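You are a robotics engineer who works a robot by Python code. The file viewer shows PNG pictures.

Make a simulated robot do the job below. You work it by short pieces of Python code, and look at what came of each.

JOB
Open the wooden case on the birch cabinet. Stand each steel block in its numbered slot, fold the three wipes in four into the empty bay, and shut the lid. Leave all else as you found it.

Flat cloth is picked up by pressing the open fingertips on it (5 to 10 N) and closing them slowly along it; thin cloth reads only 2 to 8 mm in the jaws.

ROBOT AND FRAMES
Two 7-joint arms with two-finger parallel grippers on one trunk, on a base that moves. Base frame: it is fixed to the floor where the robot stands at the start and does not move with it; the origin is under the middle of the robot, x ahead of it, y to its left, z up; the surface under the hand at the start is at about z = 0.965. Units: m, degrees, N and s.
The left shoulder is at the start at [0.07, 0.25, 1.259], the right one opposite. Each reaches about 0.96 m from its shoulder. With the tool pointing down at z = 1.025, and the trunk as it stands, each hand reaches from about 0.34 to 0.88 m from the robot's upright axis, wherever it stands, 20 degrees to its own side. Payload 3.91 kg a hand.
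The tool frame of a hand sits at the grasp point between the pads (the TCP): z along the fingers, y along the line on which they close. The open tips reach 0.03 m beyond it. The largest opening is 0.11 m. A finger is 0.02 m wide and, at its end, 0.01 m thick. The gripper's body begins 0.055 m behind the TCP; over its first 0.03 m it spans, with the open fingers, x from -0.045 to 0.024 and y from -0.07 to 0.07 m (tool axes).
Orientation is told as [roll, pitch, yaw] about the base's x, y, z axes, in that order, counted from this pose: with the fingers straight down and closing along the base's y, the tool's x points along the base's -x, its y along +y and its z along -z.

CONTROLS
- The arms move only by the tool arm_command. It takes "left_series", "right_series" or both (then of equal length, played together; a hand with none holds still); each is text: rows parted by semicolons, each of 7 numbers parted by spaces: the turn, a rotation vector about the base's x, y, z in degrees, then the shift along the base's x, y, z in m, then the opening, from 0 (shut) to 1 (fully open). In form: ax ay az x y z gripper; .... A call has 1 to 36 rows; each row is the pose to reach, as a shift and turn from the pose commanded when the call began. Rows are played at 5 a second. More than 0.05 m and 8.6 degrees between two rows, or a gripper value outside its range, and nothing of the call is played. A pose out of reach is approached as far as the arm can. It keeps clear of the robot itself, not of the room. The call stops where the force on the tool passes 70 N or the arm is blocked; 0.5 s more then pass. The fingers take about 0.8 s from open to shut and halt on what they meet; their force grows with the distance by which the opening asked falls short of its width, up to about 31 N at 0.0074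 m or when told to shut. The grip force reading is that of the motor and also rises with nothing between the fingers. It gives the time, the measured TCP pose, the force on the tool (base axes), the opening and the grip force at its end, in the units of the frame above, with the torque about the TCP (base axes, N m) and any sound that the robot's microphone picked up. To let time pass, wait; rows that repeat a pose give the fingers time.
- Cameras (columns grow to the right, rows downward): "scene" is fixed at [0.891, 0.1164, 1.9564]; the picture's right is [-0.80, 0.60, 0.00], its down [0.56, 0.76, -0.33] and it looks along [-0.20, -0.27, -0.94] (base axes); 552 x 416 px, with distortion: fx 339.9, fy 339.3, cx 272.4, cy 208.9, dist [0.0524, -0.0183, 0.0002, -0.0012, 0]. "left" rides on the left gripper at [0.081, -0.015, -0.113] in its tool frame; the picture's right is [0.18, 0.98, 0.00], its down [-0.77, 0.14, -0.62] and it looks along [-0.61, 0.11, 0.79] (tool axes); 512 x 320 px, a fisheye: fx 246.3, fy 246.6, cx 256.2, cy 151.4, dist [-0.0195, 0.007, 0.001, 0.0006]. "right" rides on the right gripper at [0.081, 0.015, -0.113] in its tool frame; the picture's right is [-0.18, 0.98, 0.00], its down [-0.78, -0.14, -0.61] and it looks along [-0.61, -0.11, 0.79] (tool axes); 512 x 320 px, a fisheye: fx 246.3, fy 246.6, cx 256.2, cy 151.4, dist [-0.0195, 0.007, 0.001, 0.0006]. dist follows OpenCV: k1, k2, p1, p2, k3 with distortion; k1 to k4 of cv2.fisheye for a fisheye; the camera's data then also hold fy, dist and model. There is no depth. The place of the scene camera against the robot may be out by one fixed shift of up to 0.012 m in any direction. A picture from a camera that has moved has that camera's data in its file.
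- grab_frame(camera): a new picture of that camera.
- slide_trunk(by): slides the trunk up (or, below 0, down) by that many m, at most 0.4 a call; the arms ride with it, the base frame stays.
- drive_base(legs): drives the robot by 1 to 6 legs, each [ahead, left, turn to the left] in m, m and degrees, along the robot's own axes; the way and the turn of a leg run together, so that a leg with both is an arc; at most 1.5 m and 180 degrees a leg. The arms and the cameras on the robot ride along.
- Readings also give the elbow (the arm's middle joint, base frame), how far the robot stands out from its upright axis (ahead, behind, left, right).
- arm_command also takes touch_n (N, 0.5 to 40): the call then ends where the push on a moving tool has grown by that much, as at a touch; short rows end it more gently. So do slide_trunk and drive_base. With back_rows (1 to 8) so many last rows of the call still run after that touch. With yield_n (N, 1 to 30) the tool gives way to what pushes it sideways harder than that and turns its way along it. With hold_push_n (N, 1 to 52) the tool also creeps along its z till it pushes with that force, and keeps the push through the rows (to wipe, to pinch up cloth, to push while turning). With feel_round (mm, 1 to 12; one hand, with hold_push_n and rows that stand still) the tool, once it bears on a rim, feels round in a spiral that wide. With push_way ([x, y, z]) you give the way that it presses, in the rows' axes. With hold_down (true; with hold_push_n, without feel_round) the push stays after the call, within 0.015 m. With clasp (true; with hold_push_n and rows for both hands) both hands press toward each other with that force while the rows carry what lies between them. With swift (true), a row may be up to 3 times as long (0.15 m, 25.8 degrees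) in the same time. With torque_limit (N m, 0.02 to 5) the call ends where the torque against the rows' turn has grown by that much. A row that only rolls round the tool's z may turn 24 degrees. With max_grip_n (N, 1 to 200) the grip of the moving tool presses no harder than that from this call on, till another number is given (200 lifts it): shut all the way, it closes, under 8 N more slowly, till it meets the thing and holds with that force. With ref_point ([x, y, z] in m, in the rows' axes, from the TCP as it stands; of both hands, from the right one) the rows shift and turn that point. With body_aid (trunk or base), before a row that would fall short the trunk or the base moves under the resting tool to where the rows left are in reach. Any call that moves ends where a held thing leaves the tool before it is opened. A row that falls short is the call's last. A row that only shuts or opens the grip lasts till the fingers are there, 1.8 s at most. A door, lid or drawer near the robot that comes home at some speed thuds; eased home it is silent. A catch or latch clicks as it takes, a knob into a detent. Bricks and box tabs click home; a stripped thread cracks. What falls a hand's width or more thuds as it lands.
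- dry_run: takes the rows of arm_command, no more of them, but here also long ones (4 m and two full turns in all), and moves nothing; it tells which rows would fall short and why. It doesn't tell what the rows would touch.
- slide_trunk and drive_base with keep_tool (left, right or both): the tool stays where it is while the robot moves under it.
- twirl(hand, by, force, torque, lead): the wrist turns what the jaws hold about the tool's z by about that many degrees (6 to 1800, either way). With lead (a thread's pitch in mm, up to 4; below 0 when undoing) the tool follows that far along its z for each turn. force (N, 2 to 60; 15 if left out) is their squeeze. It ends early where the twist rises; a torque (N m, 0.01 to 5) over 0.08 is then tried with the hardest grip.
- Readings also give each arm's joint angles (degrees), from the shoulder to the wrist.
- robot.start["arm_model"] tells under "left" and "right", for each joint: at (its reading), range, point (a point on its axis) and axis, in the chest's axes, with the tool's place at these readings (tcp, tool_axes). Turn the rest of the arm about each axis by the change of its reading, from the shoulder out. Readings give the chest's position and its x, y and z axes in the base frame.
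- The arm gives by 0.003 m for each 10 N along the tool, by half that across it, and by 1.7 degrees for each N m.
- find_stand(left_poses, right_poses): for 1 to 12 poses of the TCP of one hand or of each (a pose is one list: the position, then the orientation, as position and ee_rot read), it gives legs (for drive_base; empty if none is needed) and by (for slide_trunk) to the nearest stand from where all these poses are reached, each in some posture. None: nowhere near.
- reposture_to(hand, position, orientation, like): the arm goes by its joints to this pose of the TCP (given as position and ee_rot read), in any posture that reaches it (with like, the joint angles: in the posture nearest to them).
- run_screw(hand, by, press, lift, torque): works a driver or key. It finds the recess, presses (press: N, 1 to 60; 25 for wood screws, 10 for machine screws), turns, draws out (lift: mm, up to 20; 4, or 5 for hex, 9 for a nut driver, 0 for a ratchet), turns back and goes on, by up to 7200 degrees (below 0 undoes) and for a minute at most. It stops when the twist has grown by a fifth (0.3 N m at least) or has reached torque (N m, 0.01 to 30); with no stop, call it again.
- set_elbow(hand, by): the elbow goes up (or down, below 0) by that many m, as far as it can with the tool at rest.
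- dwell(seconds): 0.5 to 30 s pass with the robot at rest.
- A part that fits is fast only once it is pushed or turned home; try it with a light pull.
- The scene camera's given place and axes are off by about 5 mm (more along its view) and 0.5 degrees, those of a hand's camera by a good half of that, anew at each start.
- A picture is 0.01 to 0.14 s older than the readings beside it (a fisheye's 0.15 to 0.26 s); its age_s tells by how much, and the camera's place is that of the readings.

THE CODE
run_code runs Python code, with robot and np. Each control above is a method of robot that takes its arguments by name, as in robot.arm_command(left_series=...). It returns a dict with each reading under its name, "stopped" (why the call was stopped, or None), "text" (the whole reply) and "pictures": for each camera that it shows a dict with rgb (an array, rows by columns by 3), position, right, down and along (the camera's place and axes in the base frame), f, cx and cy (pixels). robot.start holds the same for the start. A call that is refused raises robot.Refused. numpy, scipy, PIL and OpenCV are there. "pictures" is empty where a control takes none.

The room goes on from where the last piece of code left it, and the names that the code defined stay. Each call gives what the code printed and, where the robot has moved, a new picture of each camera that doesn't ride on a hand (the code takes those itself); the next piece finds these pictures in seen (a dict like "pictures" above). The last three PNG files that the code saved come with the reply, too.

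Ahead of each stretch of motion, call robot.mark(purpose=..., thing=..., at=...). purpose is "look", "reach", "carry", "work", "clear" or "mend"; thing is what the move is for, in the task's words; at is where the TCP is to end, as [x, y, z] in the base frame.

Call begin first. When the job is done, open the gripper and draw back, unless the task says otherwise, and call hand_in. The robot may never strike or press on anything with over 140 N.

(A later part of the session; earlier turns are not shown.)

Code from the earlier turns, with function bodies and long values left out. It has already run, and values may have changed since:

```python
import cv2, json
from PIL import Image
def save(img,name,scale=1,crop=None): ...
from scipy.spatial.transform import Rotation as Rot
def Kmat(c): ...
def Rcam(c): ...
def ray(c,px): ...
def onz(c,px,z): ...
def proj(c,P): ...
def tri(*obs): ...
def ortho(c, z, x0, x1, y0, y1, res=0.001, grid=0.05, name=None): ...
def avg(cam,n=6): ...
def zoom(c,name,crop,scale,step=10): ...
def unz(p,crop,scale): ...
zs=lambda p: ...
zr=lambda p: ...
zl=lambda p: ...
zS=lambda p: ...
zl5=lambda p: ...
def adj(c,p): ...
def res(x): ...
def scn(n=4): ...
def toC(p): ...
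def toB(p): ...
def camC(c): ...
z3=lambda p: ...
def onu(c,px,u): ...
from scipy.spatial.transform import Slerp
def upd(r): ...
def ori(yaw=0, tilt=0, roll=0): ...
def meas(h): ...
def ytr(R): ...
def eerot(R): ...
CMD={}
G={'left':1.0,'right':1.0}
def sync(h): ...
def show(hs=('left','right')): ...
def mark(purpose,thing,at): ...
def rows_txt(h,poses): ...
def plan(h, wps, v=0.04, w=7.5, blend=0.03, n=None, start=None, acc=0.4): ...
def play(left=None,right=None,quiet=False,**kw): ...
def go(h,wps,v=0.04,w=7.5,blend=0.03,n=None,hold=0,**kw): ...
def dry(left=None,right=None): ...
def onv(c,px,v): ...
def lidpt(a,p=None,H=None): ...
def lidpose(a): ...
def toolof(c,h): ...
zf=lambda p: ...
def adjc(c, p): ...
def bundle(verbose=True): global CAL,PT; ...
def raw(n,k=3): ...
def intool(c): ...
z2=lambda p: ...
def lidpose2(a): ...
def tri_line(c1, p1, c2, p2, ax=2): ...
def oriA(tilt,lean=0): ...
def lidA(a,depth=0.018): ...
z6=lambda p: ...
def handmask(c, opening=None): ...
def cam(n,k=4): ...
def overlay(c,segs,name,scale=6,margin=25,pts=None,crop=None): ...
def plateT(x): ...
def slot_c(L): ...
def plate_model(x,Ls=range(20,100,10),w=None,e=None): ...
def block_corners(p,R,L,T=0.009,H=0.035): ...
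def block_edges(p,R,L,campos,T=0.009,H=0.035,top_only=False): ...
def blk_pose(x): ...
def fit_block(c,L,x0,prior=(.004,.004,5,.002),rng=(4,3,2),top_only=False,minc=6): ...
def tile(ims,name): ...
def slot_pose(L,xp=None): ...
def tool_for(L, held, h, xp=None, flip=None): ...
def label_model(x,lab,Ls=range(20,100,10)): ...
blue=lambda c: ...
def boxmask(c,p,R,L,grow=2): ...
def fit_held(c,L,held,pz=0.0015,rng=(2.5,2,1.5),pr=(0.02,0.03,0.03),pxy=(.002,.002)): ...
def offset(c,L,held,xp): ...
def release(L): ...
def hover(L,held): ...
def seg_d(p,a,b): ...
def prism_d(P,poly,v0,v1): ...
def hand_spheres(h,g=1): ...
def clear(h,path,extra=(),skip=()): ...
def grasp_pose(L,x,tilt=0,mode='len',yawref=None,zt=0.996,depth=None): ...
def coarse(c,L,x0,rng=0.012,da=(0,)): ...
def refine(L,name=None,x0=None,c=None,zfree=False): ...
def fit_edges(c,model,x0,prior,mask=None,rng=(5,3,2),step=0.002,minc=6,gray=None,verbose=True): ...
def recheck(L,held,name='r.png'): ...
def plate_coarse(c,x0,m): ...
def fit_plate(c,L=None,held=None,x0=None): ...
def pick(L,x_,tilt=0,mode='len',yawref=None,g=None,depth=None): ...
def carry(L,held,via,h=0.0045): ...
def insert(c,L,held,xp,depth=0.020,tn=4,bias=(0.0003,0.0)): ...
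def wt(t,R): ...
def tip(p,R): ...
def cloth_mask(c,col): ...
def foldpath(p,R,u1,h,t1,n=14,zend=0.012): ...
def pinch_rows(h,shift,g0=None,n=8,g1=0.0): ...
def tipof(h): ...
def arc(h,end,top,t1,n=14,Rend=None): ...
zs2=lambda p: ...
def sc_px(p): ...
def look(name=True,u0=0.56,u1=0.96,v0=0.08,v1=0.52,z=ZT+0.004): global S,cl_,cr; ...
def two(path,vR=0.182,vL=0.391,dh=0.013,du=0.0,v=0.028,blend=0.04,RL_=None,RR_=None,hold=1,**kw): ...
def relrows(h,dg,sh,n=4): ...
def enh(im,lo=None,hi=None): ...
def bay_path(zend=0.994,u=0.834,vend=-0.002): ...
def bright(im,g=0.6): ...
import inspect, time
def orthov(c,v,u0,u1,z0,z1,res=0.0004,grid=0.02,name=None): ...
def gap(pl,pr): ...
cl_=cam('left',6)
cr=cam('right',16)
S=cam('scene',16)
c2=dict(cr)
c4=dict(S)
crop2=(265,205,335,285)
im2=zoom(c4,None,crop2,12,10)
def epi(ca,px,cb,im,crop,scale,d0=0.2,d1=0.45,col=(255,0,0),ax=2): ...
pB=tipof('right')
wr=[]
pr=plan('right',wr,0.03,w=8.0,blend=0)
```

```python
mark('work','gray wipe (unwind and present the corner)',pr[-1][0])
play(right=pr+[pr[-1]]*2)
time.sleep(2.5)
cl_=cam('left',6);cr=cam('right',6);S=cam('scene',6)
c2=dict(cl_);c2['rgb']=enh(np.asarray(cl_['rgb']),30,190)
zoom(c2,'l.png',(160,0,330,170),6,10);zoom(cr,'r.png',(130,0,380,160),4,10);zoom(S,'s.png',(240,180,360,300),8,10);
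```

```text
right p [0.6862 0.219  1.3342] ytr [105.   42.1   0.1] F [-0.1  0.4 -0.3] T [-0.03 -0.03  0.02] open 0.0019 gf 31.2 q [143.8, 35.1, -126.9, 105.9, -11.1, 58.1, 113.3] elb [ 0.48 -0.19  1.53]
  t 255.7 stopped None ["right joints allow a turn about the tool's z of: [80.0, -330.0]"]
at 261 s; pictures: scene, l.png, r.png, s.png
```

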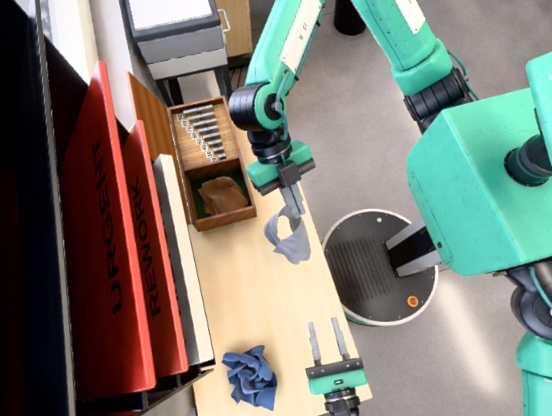

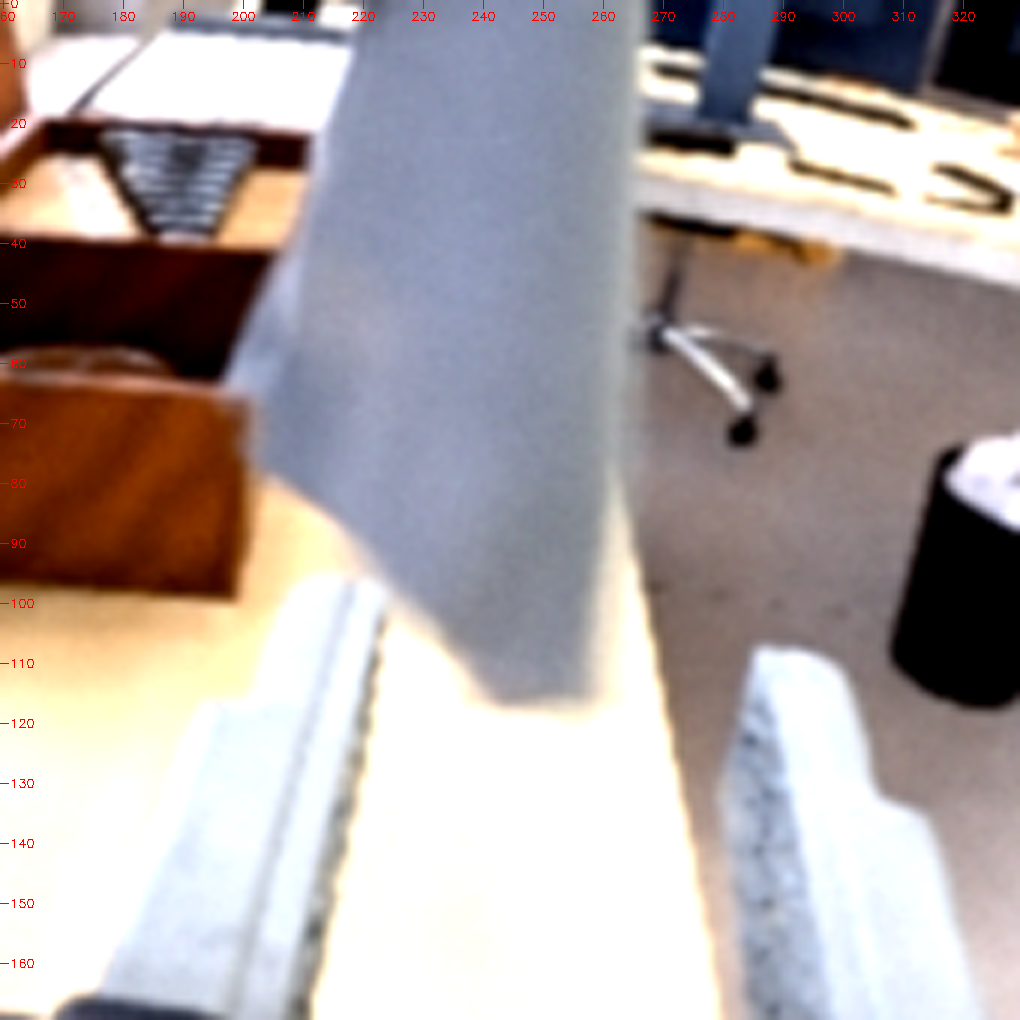

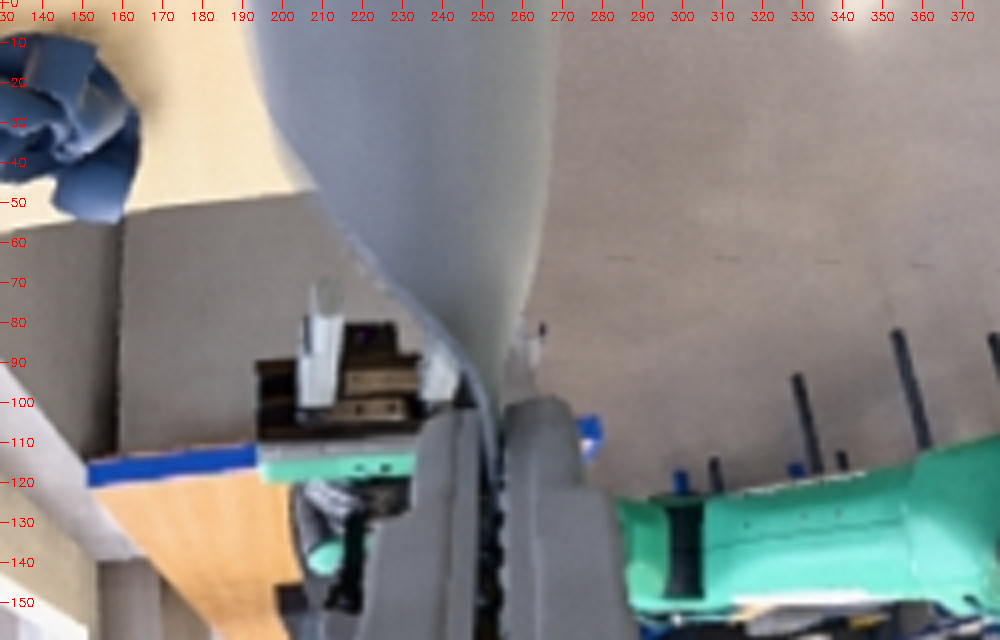

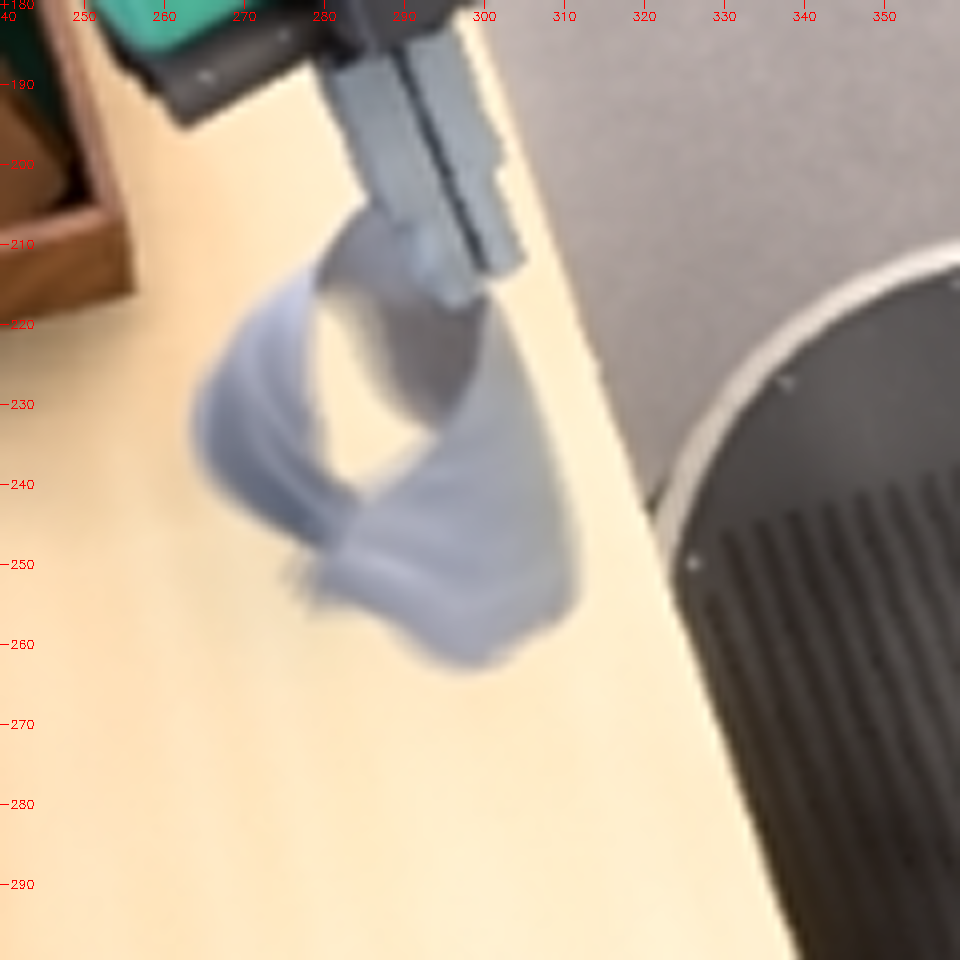

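```python
time.sleep(2.5)
cl_=cam('left',8);cr=cam('right',4);S=cam('scene',12)
c2=dict(cl_);c2['rgb']=enh(np.asarray(cl_['rgb']),50,190)
zoom(c2,'l.png',(170,0,290,130),8,10)
c4=dict(S);c4['rgb']=enh(np.asarray(S['rgb']),40,245)
zoom(c4,'s.png',(255,195,325,275),12,10);
orthov(c2,0.27,0.58,0.82,0.94,1.28,res=0.0004,name='r.png');
```

```text
at 261 s; pictures: l.png, s.png, r.png
```

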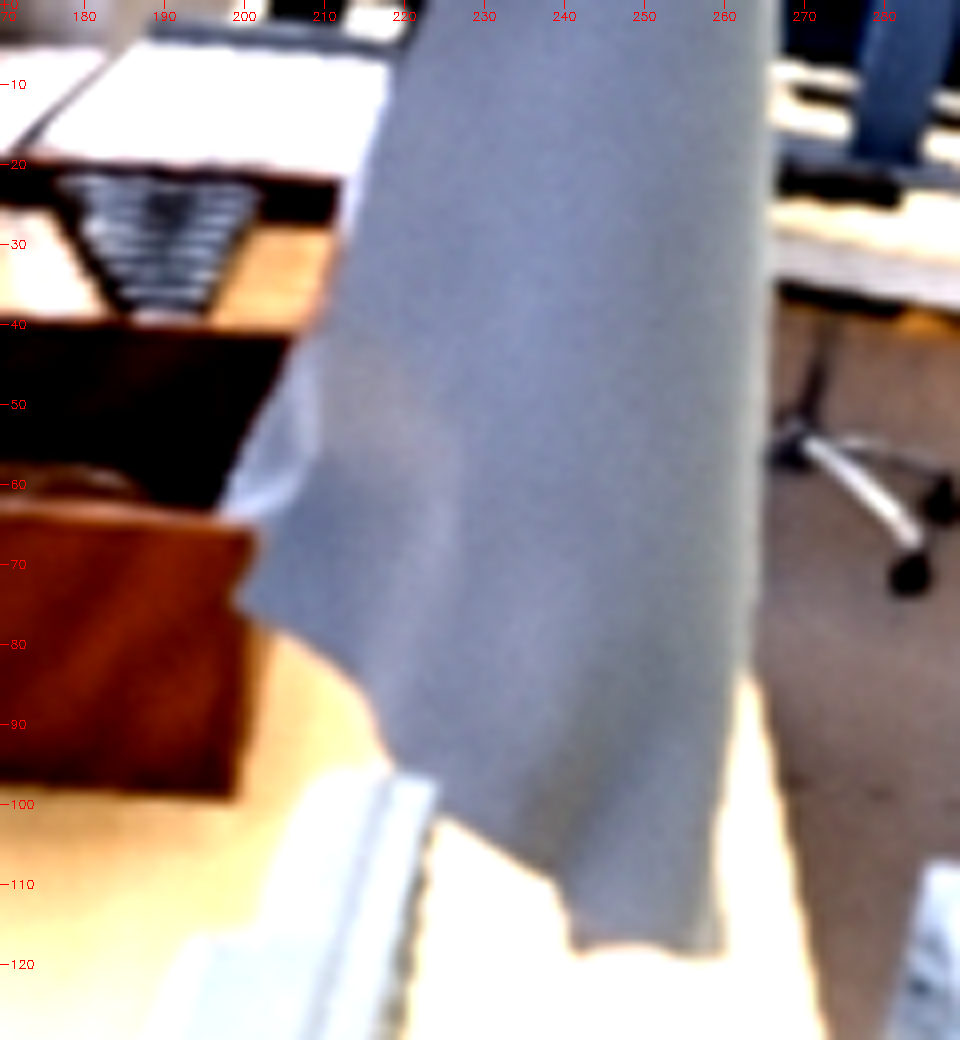

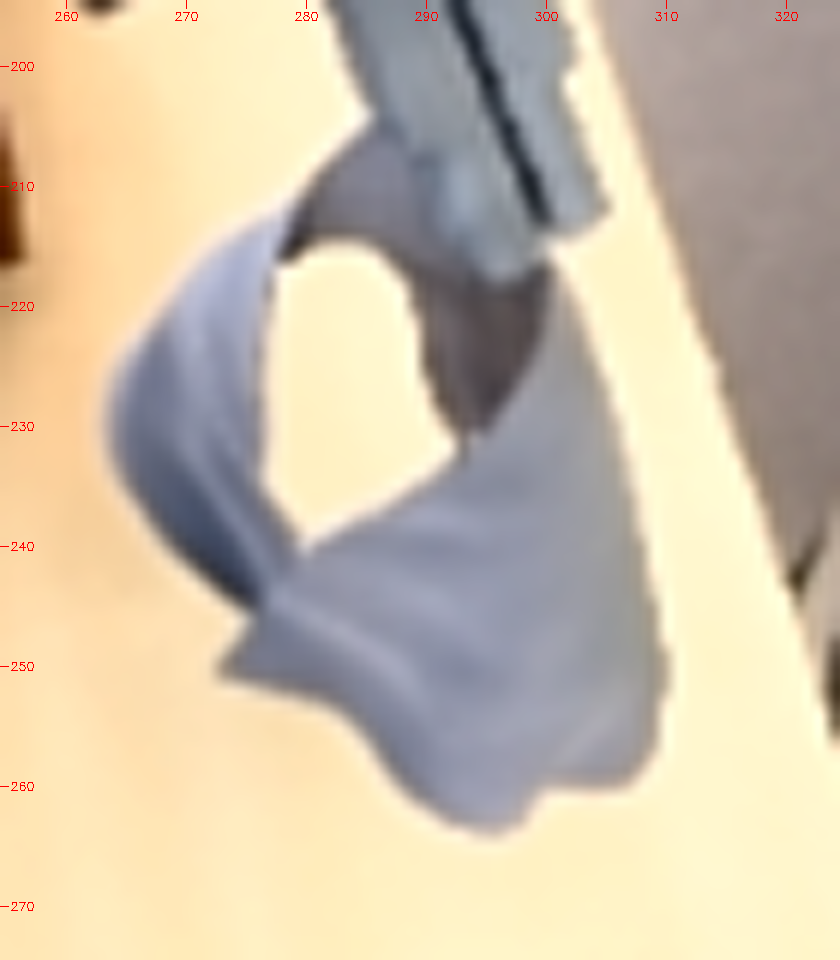

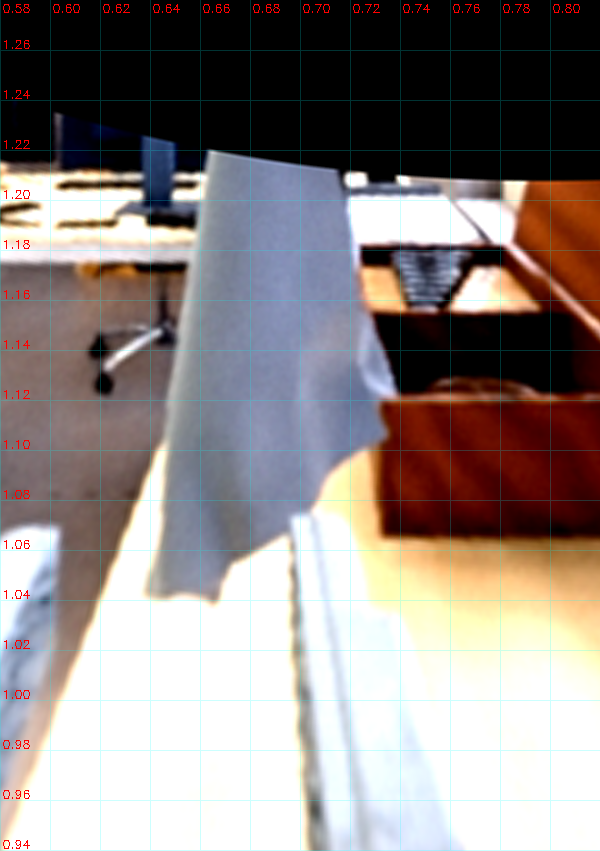

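```python
PC,res_=tri((S,(272.4,250.2)),(cl_,(198,74.5)));pB=tipof('right');print(PC,res_,np.linalg.norm(PC-pB))
Rn=ori(125,20);pBn=np.array([0.675,0.24,1.312])
Cn=pBn+Rot.from_euler('z',72,degrees=True).apply(PC-pB);print(Cn)
RLg=ori(75,-78)
pr=plan('right',[(tip(pBn,Rn),Rn,0)],0.03,w=4)
pl=plan('left',[(tip(Cn+[0,0,0.004]-0.075*RLg[:,2],RLg),RLg,0.36)],0.03,n=len(pr))
dry(left=pl,right=pr);clear('right',pr);clear('left',pl)
mark('reach','gray wipe (second corner)',pl[-1][0])
play(left=pl+[pl[-1]]*2,right=pr)
time.sleep(3)
```

```text
[0.7381 0.2509 1.0966] [0.0002, 0.0002] 0.22333563716854485
[0.6826 0.2986 1.0966]
every row is in reach
right 9 rows; clearance {}
left 9 rows; clearance {}
left p [0.7087 0.3981 1.1196] ytr [ 77.4 -78.3   2.6] F [ 0.2 -0.2  0.3] T [ 0.05 -0.01  0.  ] open 0.04 gf 0.1 q [59.0, 53.8, -65.1, 106.7, 146.2, -58.5, 102.7] elb [0.49 0.84 1.14]
right p [0.6817 0.2295 1.3404] ytr [125.   20.1   0. ] F [ 0.1  0.  -0.6] T [ 0.02 -0.   -0.05] open 0.0019 gf 30.5 q [146.4, 23.5, -125.2, 98.8, -21.2, 74.5, 104.8] elb [ 0.49 -0.11  1.57]
  t 263.8 stopped None ["left joints allow a turn about the tool's z of: [300.0, -80.0]", "right joints allow a turn about the tool's z of: [80.0, -310.0]"]
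at 264 s; pictures: scene
```

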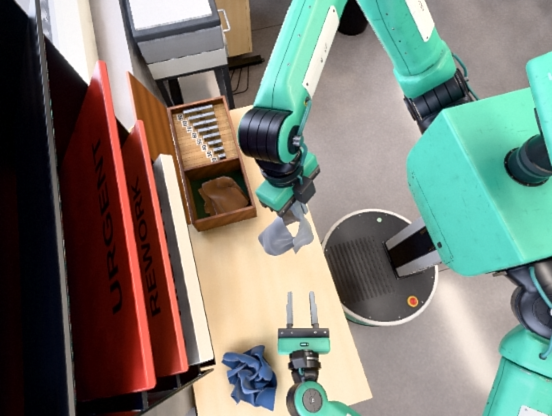

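```python
time.sleep(2.5)
cl_=cam('left',8);cr=cam('right',4);S=cam('scene',12)
c2=dict(cl_);c2['rgb']=enh(np.asarray(cl_['rgb']),30,200)
zoom(c2,'l.png',(150,0,340,170),6,10)
c4=dict(S);c4['rgb']=enh(np.asarray(S['rgb']),40,245)
zoom(c4,'s.png',(245,195,345,305),9,10);zoom(cr,'r.png',(130,0,380,160),4,10);
```

```text
at 266 s; pictures: l.png, s.png, r.png
```

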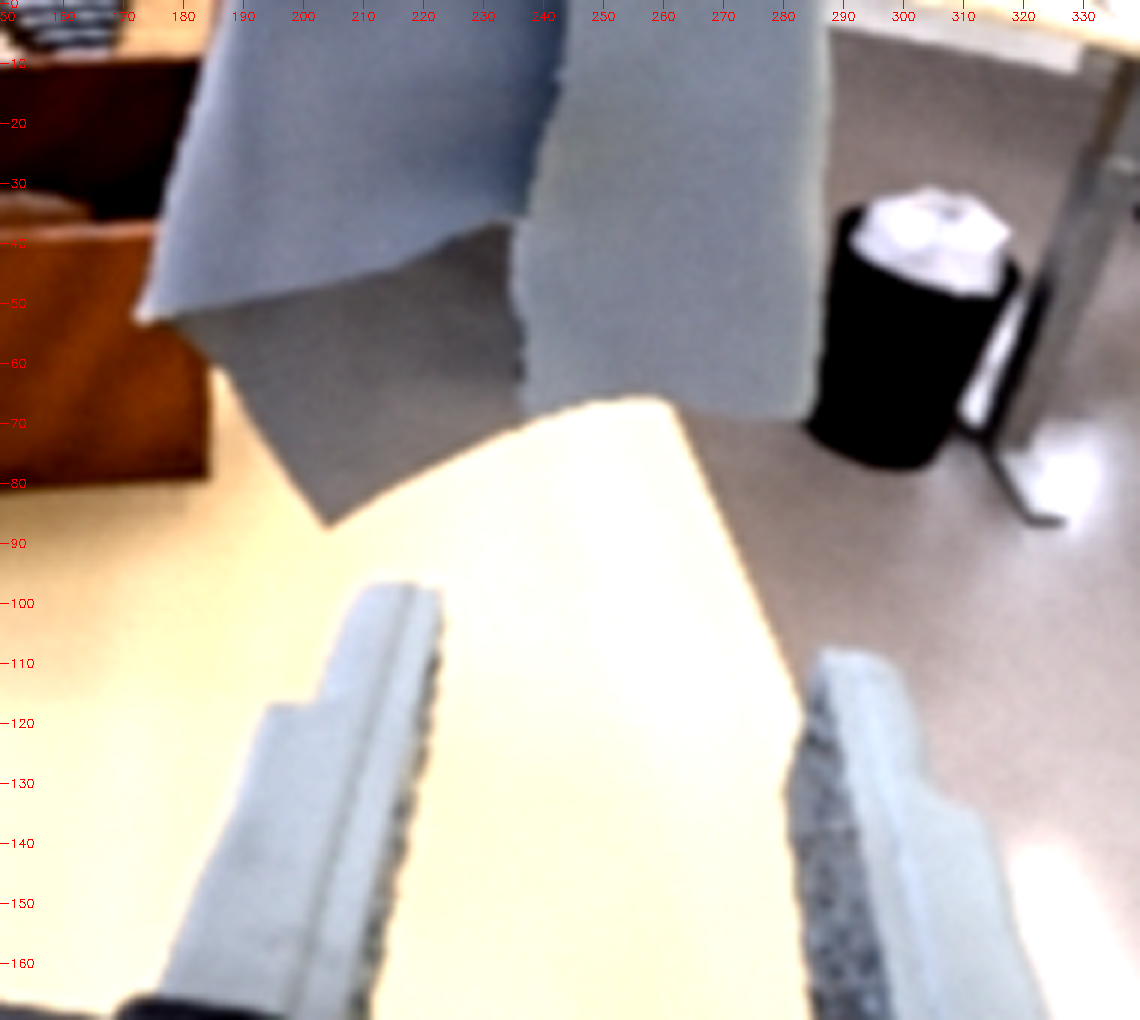

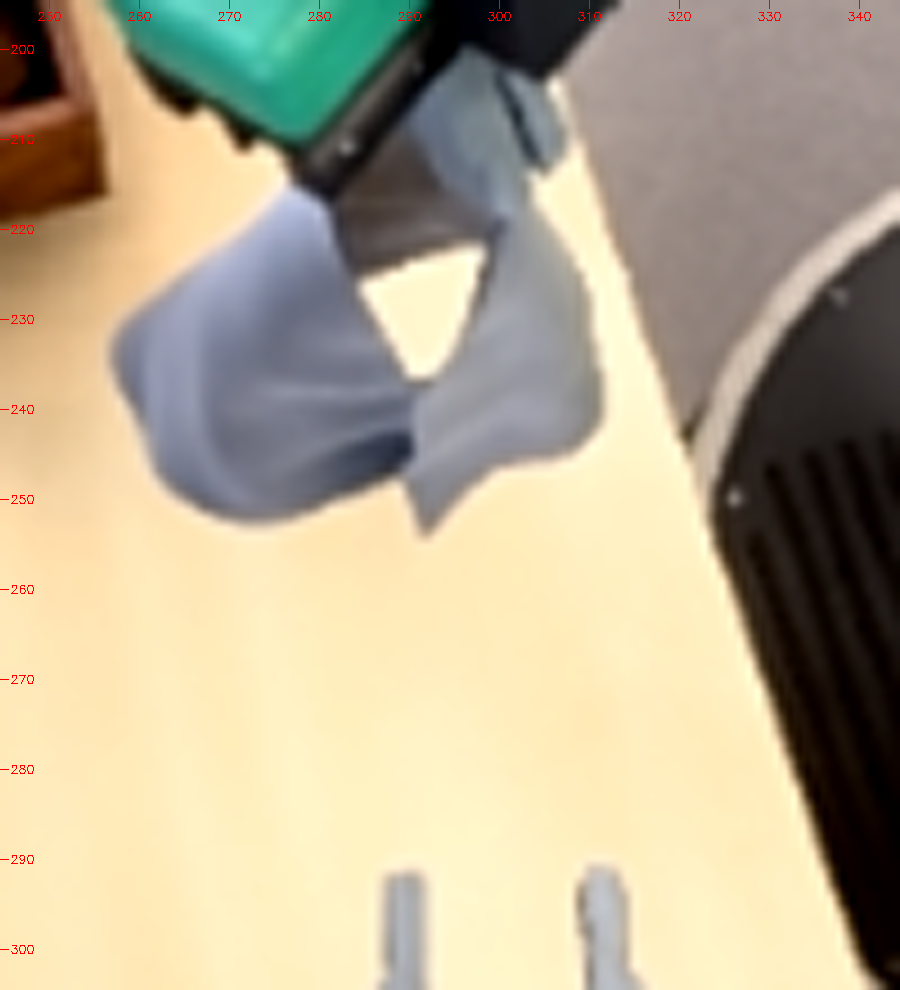

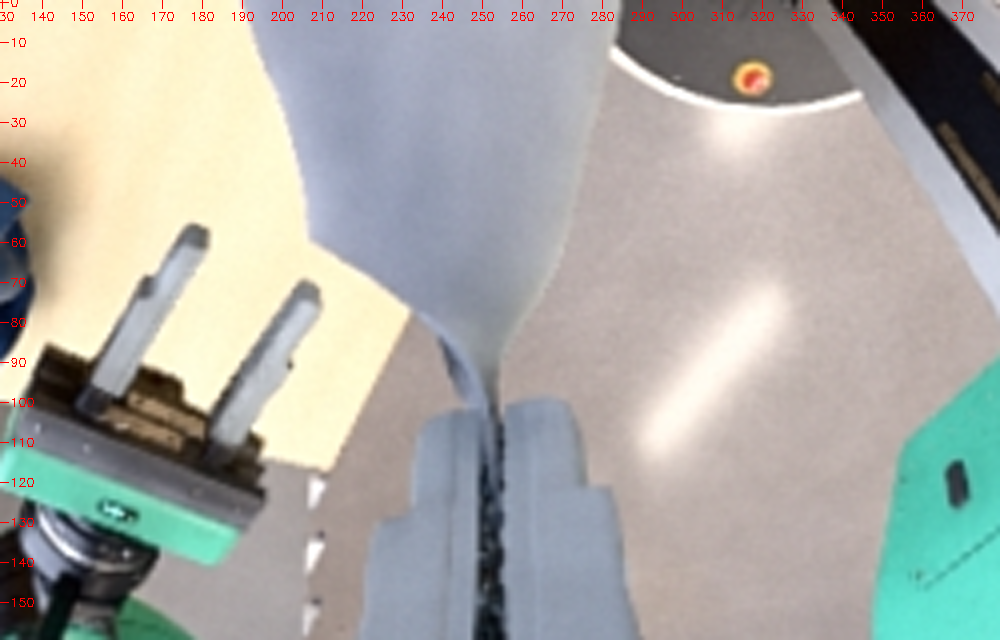

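```python
PC,res_=tri((S,(291.6,254.0)),(cl_,(237,70.5)));pB=tipof('right');print(PC,res_,np.linalg.norm(PC-pB))
def best_on(ca,px,cb,poly):
    poly=np.array(poly,float);out=(9,)
    for k in range(len(poly)-1):
        for s in np.linspace(0,1,21):
            P,r_=tri((ca,px),(cb,poly[k]*(1-s)+poly[k+1]*s))
            if r_[0]<out[0]: out=(r_[0],P)
    return out[1].round(4),out[0]
low=[(291.6,254),(295,250),(298.5,247),(305,245.5),(309,244)]
for px in [(245,67),(255,65.5),(270,68)]: print('low',best_on(cl_,px,S,low))
up=[(291.6,254),(289.5,248),(290,243),(290.5,238),(294,235),(297,228)]
for px in [(236,58),(235,45),(238,30),(243,10)]: print('up',px,[ (np.array(cl_['position'])+ray(cl_,px)*t).round(3) for t in (0.22,0.24,0.26)], proj(S,[np.array(cl_['position'])+ray(cl_,px)*t for t in (0.22,0.24,0.26)]).round(1).tolist())
p,R=meas('left');print(R.T@(PC-p))
for s_ in (1,-1):
    q=p+R@np.array([0.005,s_*(0.020+0.005),0.03]);print(s_,proj(S,q))
```

```text
[0.6924 0.2713 1.0845] [0.0006, 0.0006] 0.23033607650996116
low (array([0.6821, 0.2641, 1.0846]), 0.0001)
low (array([0.6695, 0.2585, 1.0836]), 0.0001)
low (array([0.6512, 0.2585, 1.0813]), 0.0001)
up (236, 58) [array([0.701, 0.299, 1.115]), array([0.697, 0.281, 1.105]), array([0.693, 0.264, 1.096])] [[292.2, 263.0], [291.6, 256.7], [290.9, 250.6]]
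up (235, 45) [array([0.703, 0.293, 1.125]), array([0.699, 0.275, 1.116]), array([0.695, 0.258, 1.108])] [[291.2, 260.1], [290.5, 253.5], [289.8, 247.2]]
up (238, 30) [array([0.701, 0.287, 1.138]), array([0.697, 0.269, 1.13 ]), array([0.693, 0.251, 1.123])] [[291.5, 256.8], [290.8, 249.9], [290.1, 243.2]]
up (243, 10) [array([0.698, 0.282, 1.155]), array([0.694, 0.263, 1.149]), array([0.69 , 0.244, 1.143])] [[292.3, 252.7], [291.6, 245.3], [290.9, 238.2]]
[-0.0086 -0.0178  0.1311]
1 [311.8322 291.1336]
-1 [290.6577 291.3611]
at 266 s; pictures: none, as the robot has not moved
```

```python
RLg=ori(50,-80);d=RLg[:,2]
# grip point: 12 mm above the lower edge, jaws centred on the flap 10 mm inside the corner
Gc=PC+np.array([-0.87,-0.49,0])*0.010+np.array([0.06,-0.45,0.89])*0.012
pl=plan('left',[(tip(Gc-0.035*d,RLg),RLg,0.36)],0.025)
dry(left=pl);clear('left',pl)
mark('reach','gray wipe (second corner)',tip(Gc+0.012*d,RLg))
play(left=pl+[pl[-1]]*2)
cl_=cam('left',8);S=cam('scene',12)
c2=dict(cl_);c2['rgb']=enh(np.asarray(cl_['rgb']),30,200)
zoom(c2,'l.png',(170,0,340,170),6,10)
c4=dict(S);c4['rgb']=enh(np.asarray(S['rgb']),40,245)
zoom(c4,'s.png',(245,210,325,290),11,10);
```

```text
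every row is in reach
left 5 rows; clearance {}
left p [0.7253 0.3106 1.1034] ytr [ 53.  -80.2   2.9] F [0.5 0.1 0.3] T [-0.02 -0.02 -0.03] open 0.04 gf 0.0 q [64.2, 32.2, -69.5, 87.2, 147.2, -80.6, 96.7] elb [0.59 0.73 1.12]
  t 268.0 stopped None ["left joints allow a turn about the tool's z of: [290.0, -80.0]"]
at 269 s; pictures: scene, l.png, s.png
```

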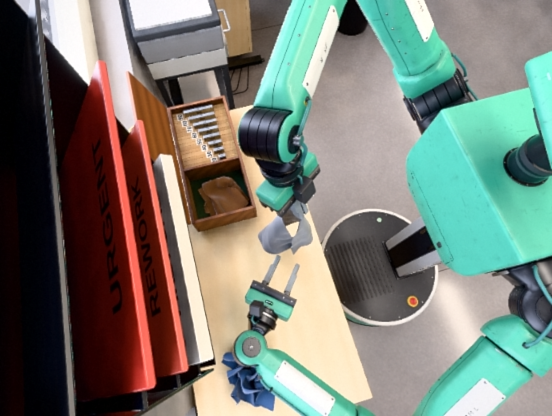

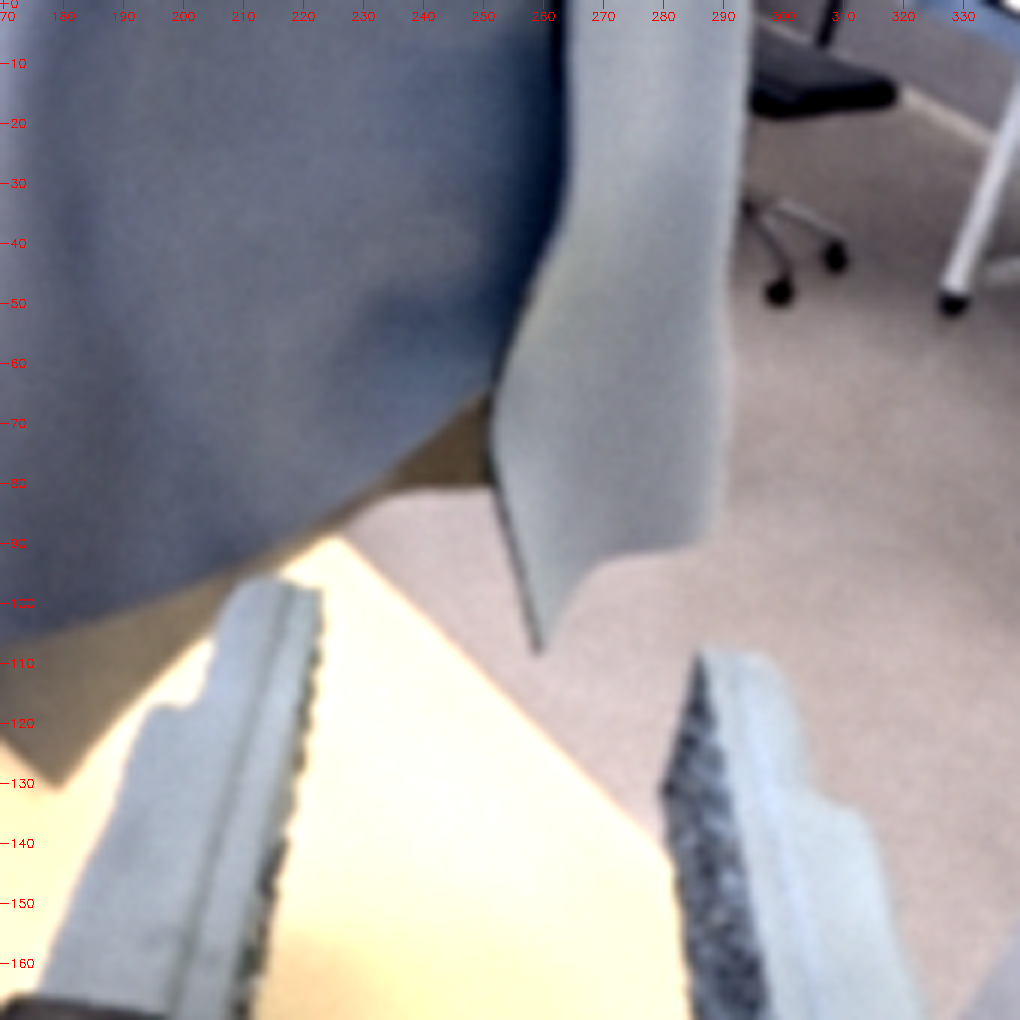

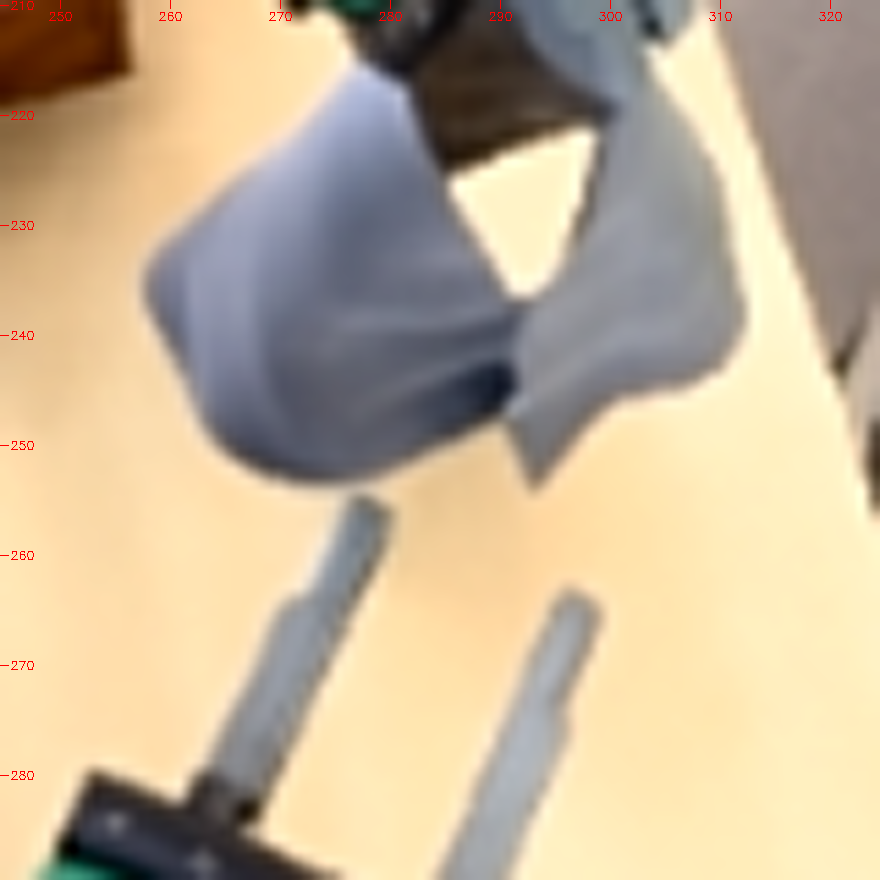

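```python
PC,res_=tri((S,(293.1,254.0)),(cl_,(259,108.5)));print(PC,res_)
p,R=meas('left');t_=R.T@(PC-p);print(t_)
print('A flap edge',[best_on(cl_,px,S,[(290,248),(283,251),(275,253.5),(268,252)]) for px in [(245,68),(230,82),(215,92)]])
dv=np.array([t_[0]+0.011,t_[1]+0.005,t_[2]-0.008]);print(dv)
tgt=p+R@dv
pl=plan('left',[(p+R@(dv*[0.9,0.9,0.45]),RLg,0.32),(tgt,RLg,0.28)],0.016)
play(left=pl+[pl[-1]]*2)
cl_=cam('left',8);S=cam('scene',12)
c2=dict(cl_);c2['rgb']=enh(np.asarray(cl_['rgb']),30,200)
zoom(c2,'l.png',(170,20,340,190),6,10)
c4=dict(S);c4['rgb']=enh(np.asarray(S['rgb']),40,245)
zoom(c4,'s.png',(245,210,325,290),11,10);
```

```text
[0.6888 0.2735 1.0863] [0.0012, 0.0012]
[-0.0081  0.0041  0.0541]
A flap edge [(array([0.6989, 0.2623, 1.1178]), 0.0001), (array([0.7095, 0.2618, 1.1084]), 0.0001), (array([0.7211, 0.2617, 1.1032]), 0.0)]
[0.0029 0.0091 0.0461]
left p [0.6893 0.2819 1.0955] ytr [ 53.4 -80.3   3.4] F [0.5 0.2 0.1] T [-0.04 -0.01 -0.02] open 0.0307 gf 0.1 q [62.2, 31.8, -70.3, 93.4, 145.2, -74.6, 98.6] elb [0.59 0.72 1.1 ]
  t 270.0 stopped None ["left joints allow a turn about the tool's z of: [290.0, -80.0]"]
at 270 s; pictures: scene, l.png, s.png
```

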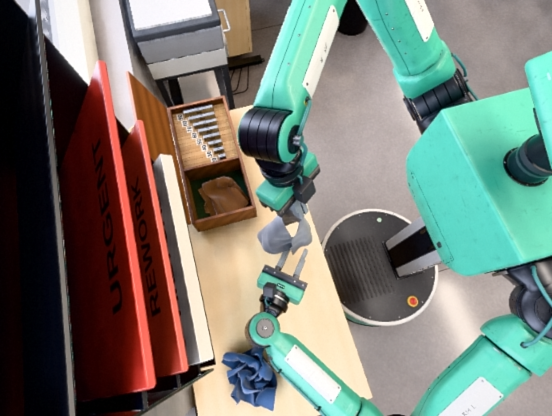

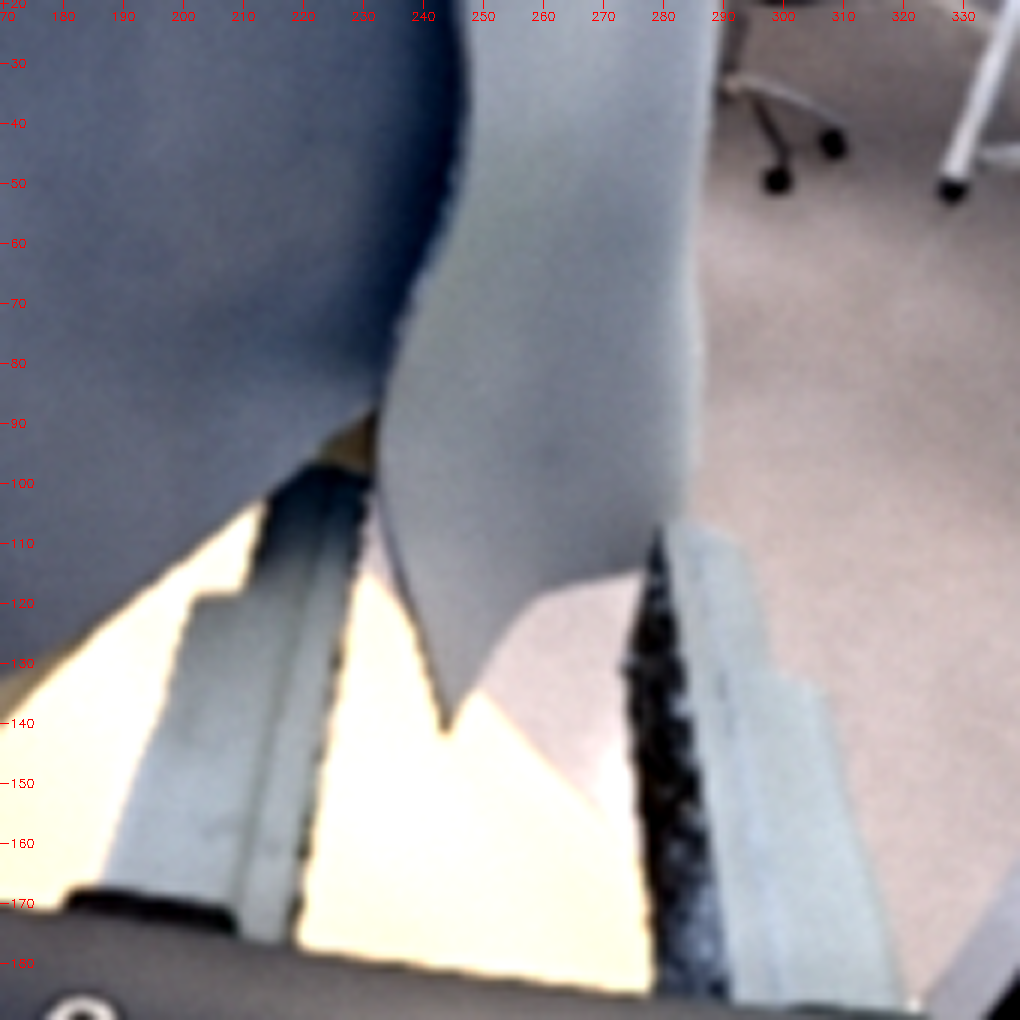

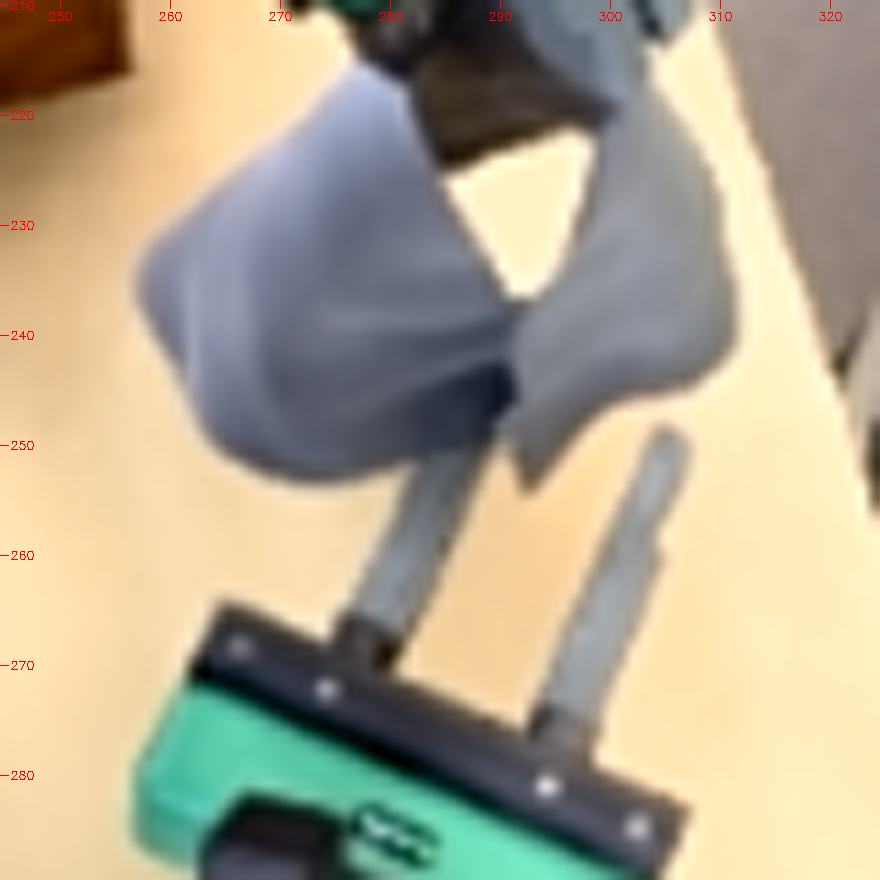

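```python
p,R=CMD['left']
play(left=[(p,R,0.0)]*2)
pB=tipof('right');pC=tipof('left');print(np.linalg.norm(pB-pC))
RRt=ori(90,45);RLt=ori(80,-28)
slR=Slerp([0,1],Rot.from_matrix([CMD['right'][1],RRt]));slL=Slerp([0,1],Rot.from_matrix([CMD['left'][1],RLt]))
pBe=np.array([0.66,0.185,1.245]);d0=pC-pB;L0=np.linalg.norm(d0);d0/=L0;d1=np.array([0,1.0,0])
ang=np.arccos(d0@d1)
wl=[];wr=[]
for s in np.linspace(0,1,9)[1:]:
    b=pB+(pBe-pB)*[s,s,s**2.5]
    dd=(np.sin((1-s)*ang)*d0+np.sin(s*ang)*d1)/np.sin(ang)
    c=b+dd*(L0+(0.195-L0)*min(1,s*4))
    Rr_=slR(s).as_matrix();Rl_=slL(s).as_matrix()
    wr.append((tip(b,Rr_),Rr_,0));wl.append((tip(c,Rl_),Rl_,0))
def both(wl,wr,n,acc=0.4):
    # same pacing for both hands: waypoints are evenly timed
    out=[]
    sp=np.ones(n);sp[0]=sp[-1]=acc;sp[1]=sp[-2]=(1+acc)/2+0.1
    ts=np.minimum(np.cumsum(sp)/sp.sum()*len(wl),len(wl))
    for h,w in (('left',wl),('right',wr)):
        Ps=np.array([CMD[h][0]]+[q[0] for q in w]);sl=Slerp(np.arange(len(w)+1),Rot.from_matrix([CMD[h][1]]+[q[1] for q in w]));Gs=[G[h]]+[q[2] for q in w]
        out.append([(np.array([np.interp(t,np.arange(len(w)+1),Ps[:,k]) for k in range(3)]),sl(t).as_matrix(),float(np.interp(t,np.arange(len(w)+1),Gs))) for t in ts])
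    return out
pl,pr=both(wl,wr,14)
gap(pl,pr);dry(left=pl,right=pr);clear('left',pl);clear('right',pr)
```

```text
left p [0.6883 0.2818 1.0956] ytr [ 50.9 -80.2   0.9] F [0.5 0.3 0.2] T [-0.02 -0.02  0.  ] open 0.0019 gf 31.1 q [62.2, 31.9, -70.2, 93.7, 144.9, -74.4, 98.4] elb [0.59 0.72 1.1 ]
  t 271.0 stopped None ["left joints allow a turn about the tool's z of: [290.0, -80.0]"]
0.21955932169008116
hand gap (np.float64(0.14), 2, (0.081, -0.015, -0.113), (0, 0, 0.02)) tips [0.216, 0.209, 0.201, 0.195, 0.194, 0.194, 0.195, 0.194, 0.194, 0.195, 0.194, 0.194, 0.194, 0.195]
every row is in reach
left 14 rows; clearance {}
right 14 rows; clearance {}
at 271 s; pictures: scene
```

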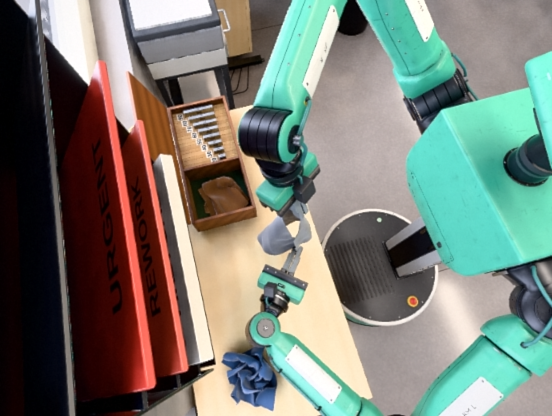

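```python
pBe=np.array([0.635,0.18,1.24])
wl=[];wr=[]
for s in np.linspace(0,1,9)[1:]:
    b=pB+(pBe-pB)*[s,s,s**2.5]
    dd=(np.sin((1-s)*ang)*d0+np.sin(s*ang)*d1)/np.sin(ang)
    c=b+dd*np.interp(s,[0,0.25,0.7,1],[L0,0.205,0.205,0.216])
    Rr_=slR(s).as_matrix();Rl_=slL(s).as_matrix()
    wr.append((tip(b,Rr_),Rr_,0));wl.append((tip(c,Rl_),Rl_,0))
pl,pr=both(wl,wr,16)
dry(left=pl,right=pr)
mark('work','gray wipe (spread by two corners)',pl[-1][0])
play(left=pl+[pl[-1]]*2,right=pr)
time.sleep(2)
cl_=cam('left',3);cr=cam('right',3);S=cam('scene',3)
zoom(cl_,'l.png',(130,0,400,170),4,10);zoom(cr,'r.png',(120,0,390,190),4,10);zoom(S,'s.png',(230,160,400,340),5,20);
```

```text
every row is in reach
left p [0.6375 0.4088 1.263 ] ytr [ 80.8 -27.9   0.6] F [ 0.  -6.4 -1.1] T [-0.03  0.01 -0.01] open 0.0019 gf 31.2 q [101.7, 51.4, -74.8, 121.2, 121.6, -81.4, 155.3] elb [0.53 0.83 1.32]
right p [0.6346 0.158  1.2608] ytr [90.  45.5 -0.1] F [-0.1  6.5  1.2] T [ 0.25 -0.02  0.01] open 0.0019 gf 31.1 q [141.9, 54.4, -127.2, 126.6, -32.1, 43.4, 134.5] elb [ 0.43 -0.29  1.45]
  t 276.0 stopped None ["left joints allow a turn about the tool's z of: [340.0, -20.0]", "right joints allow a turn about the tool's z of: [60.0, -330.0]"]
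at 278 s; pictures: scene, l.png, r.png, s.png
```

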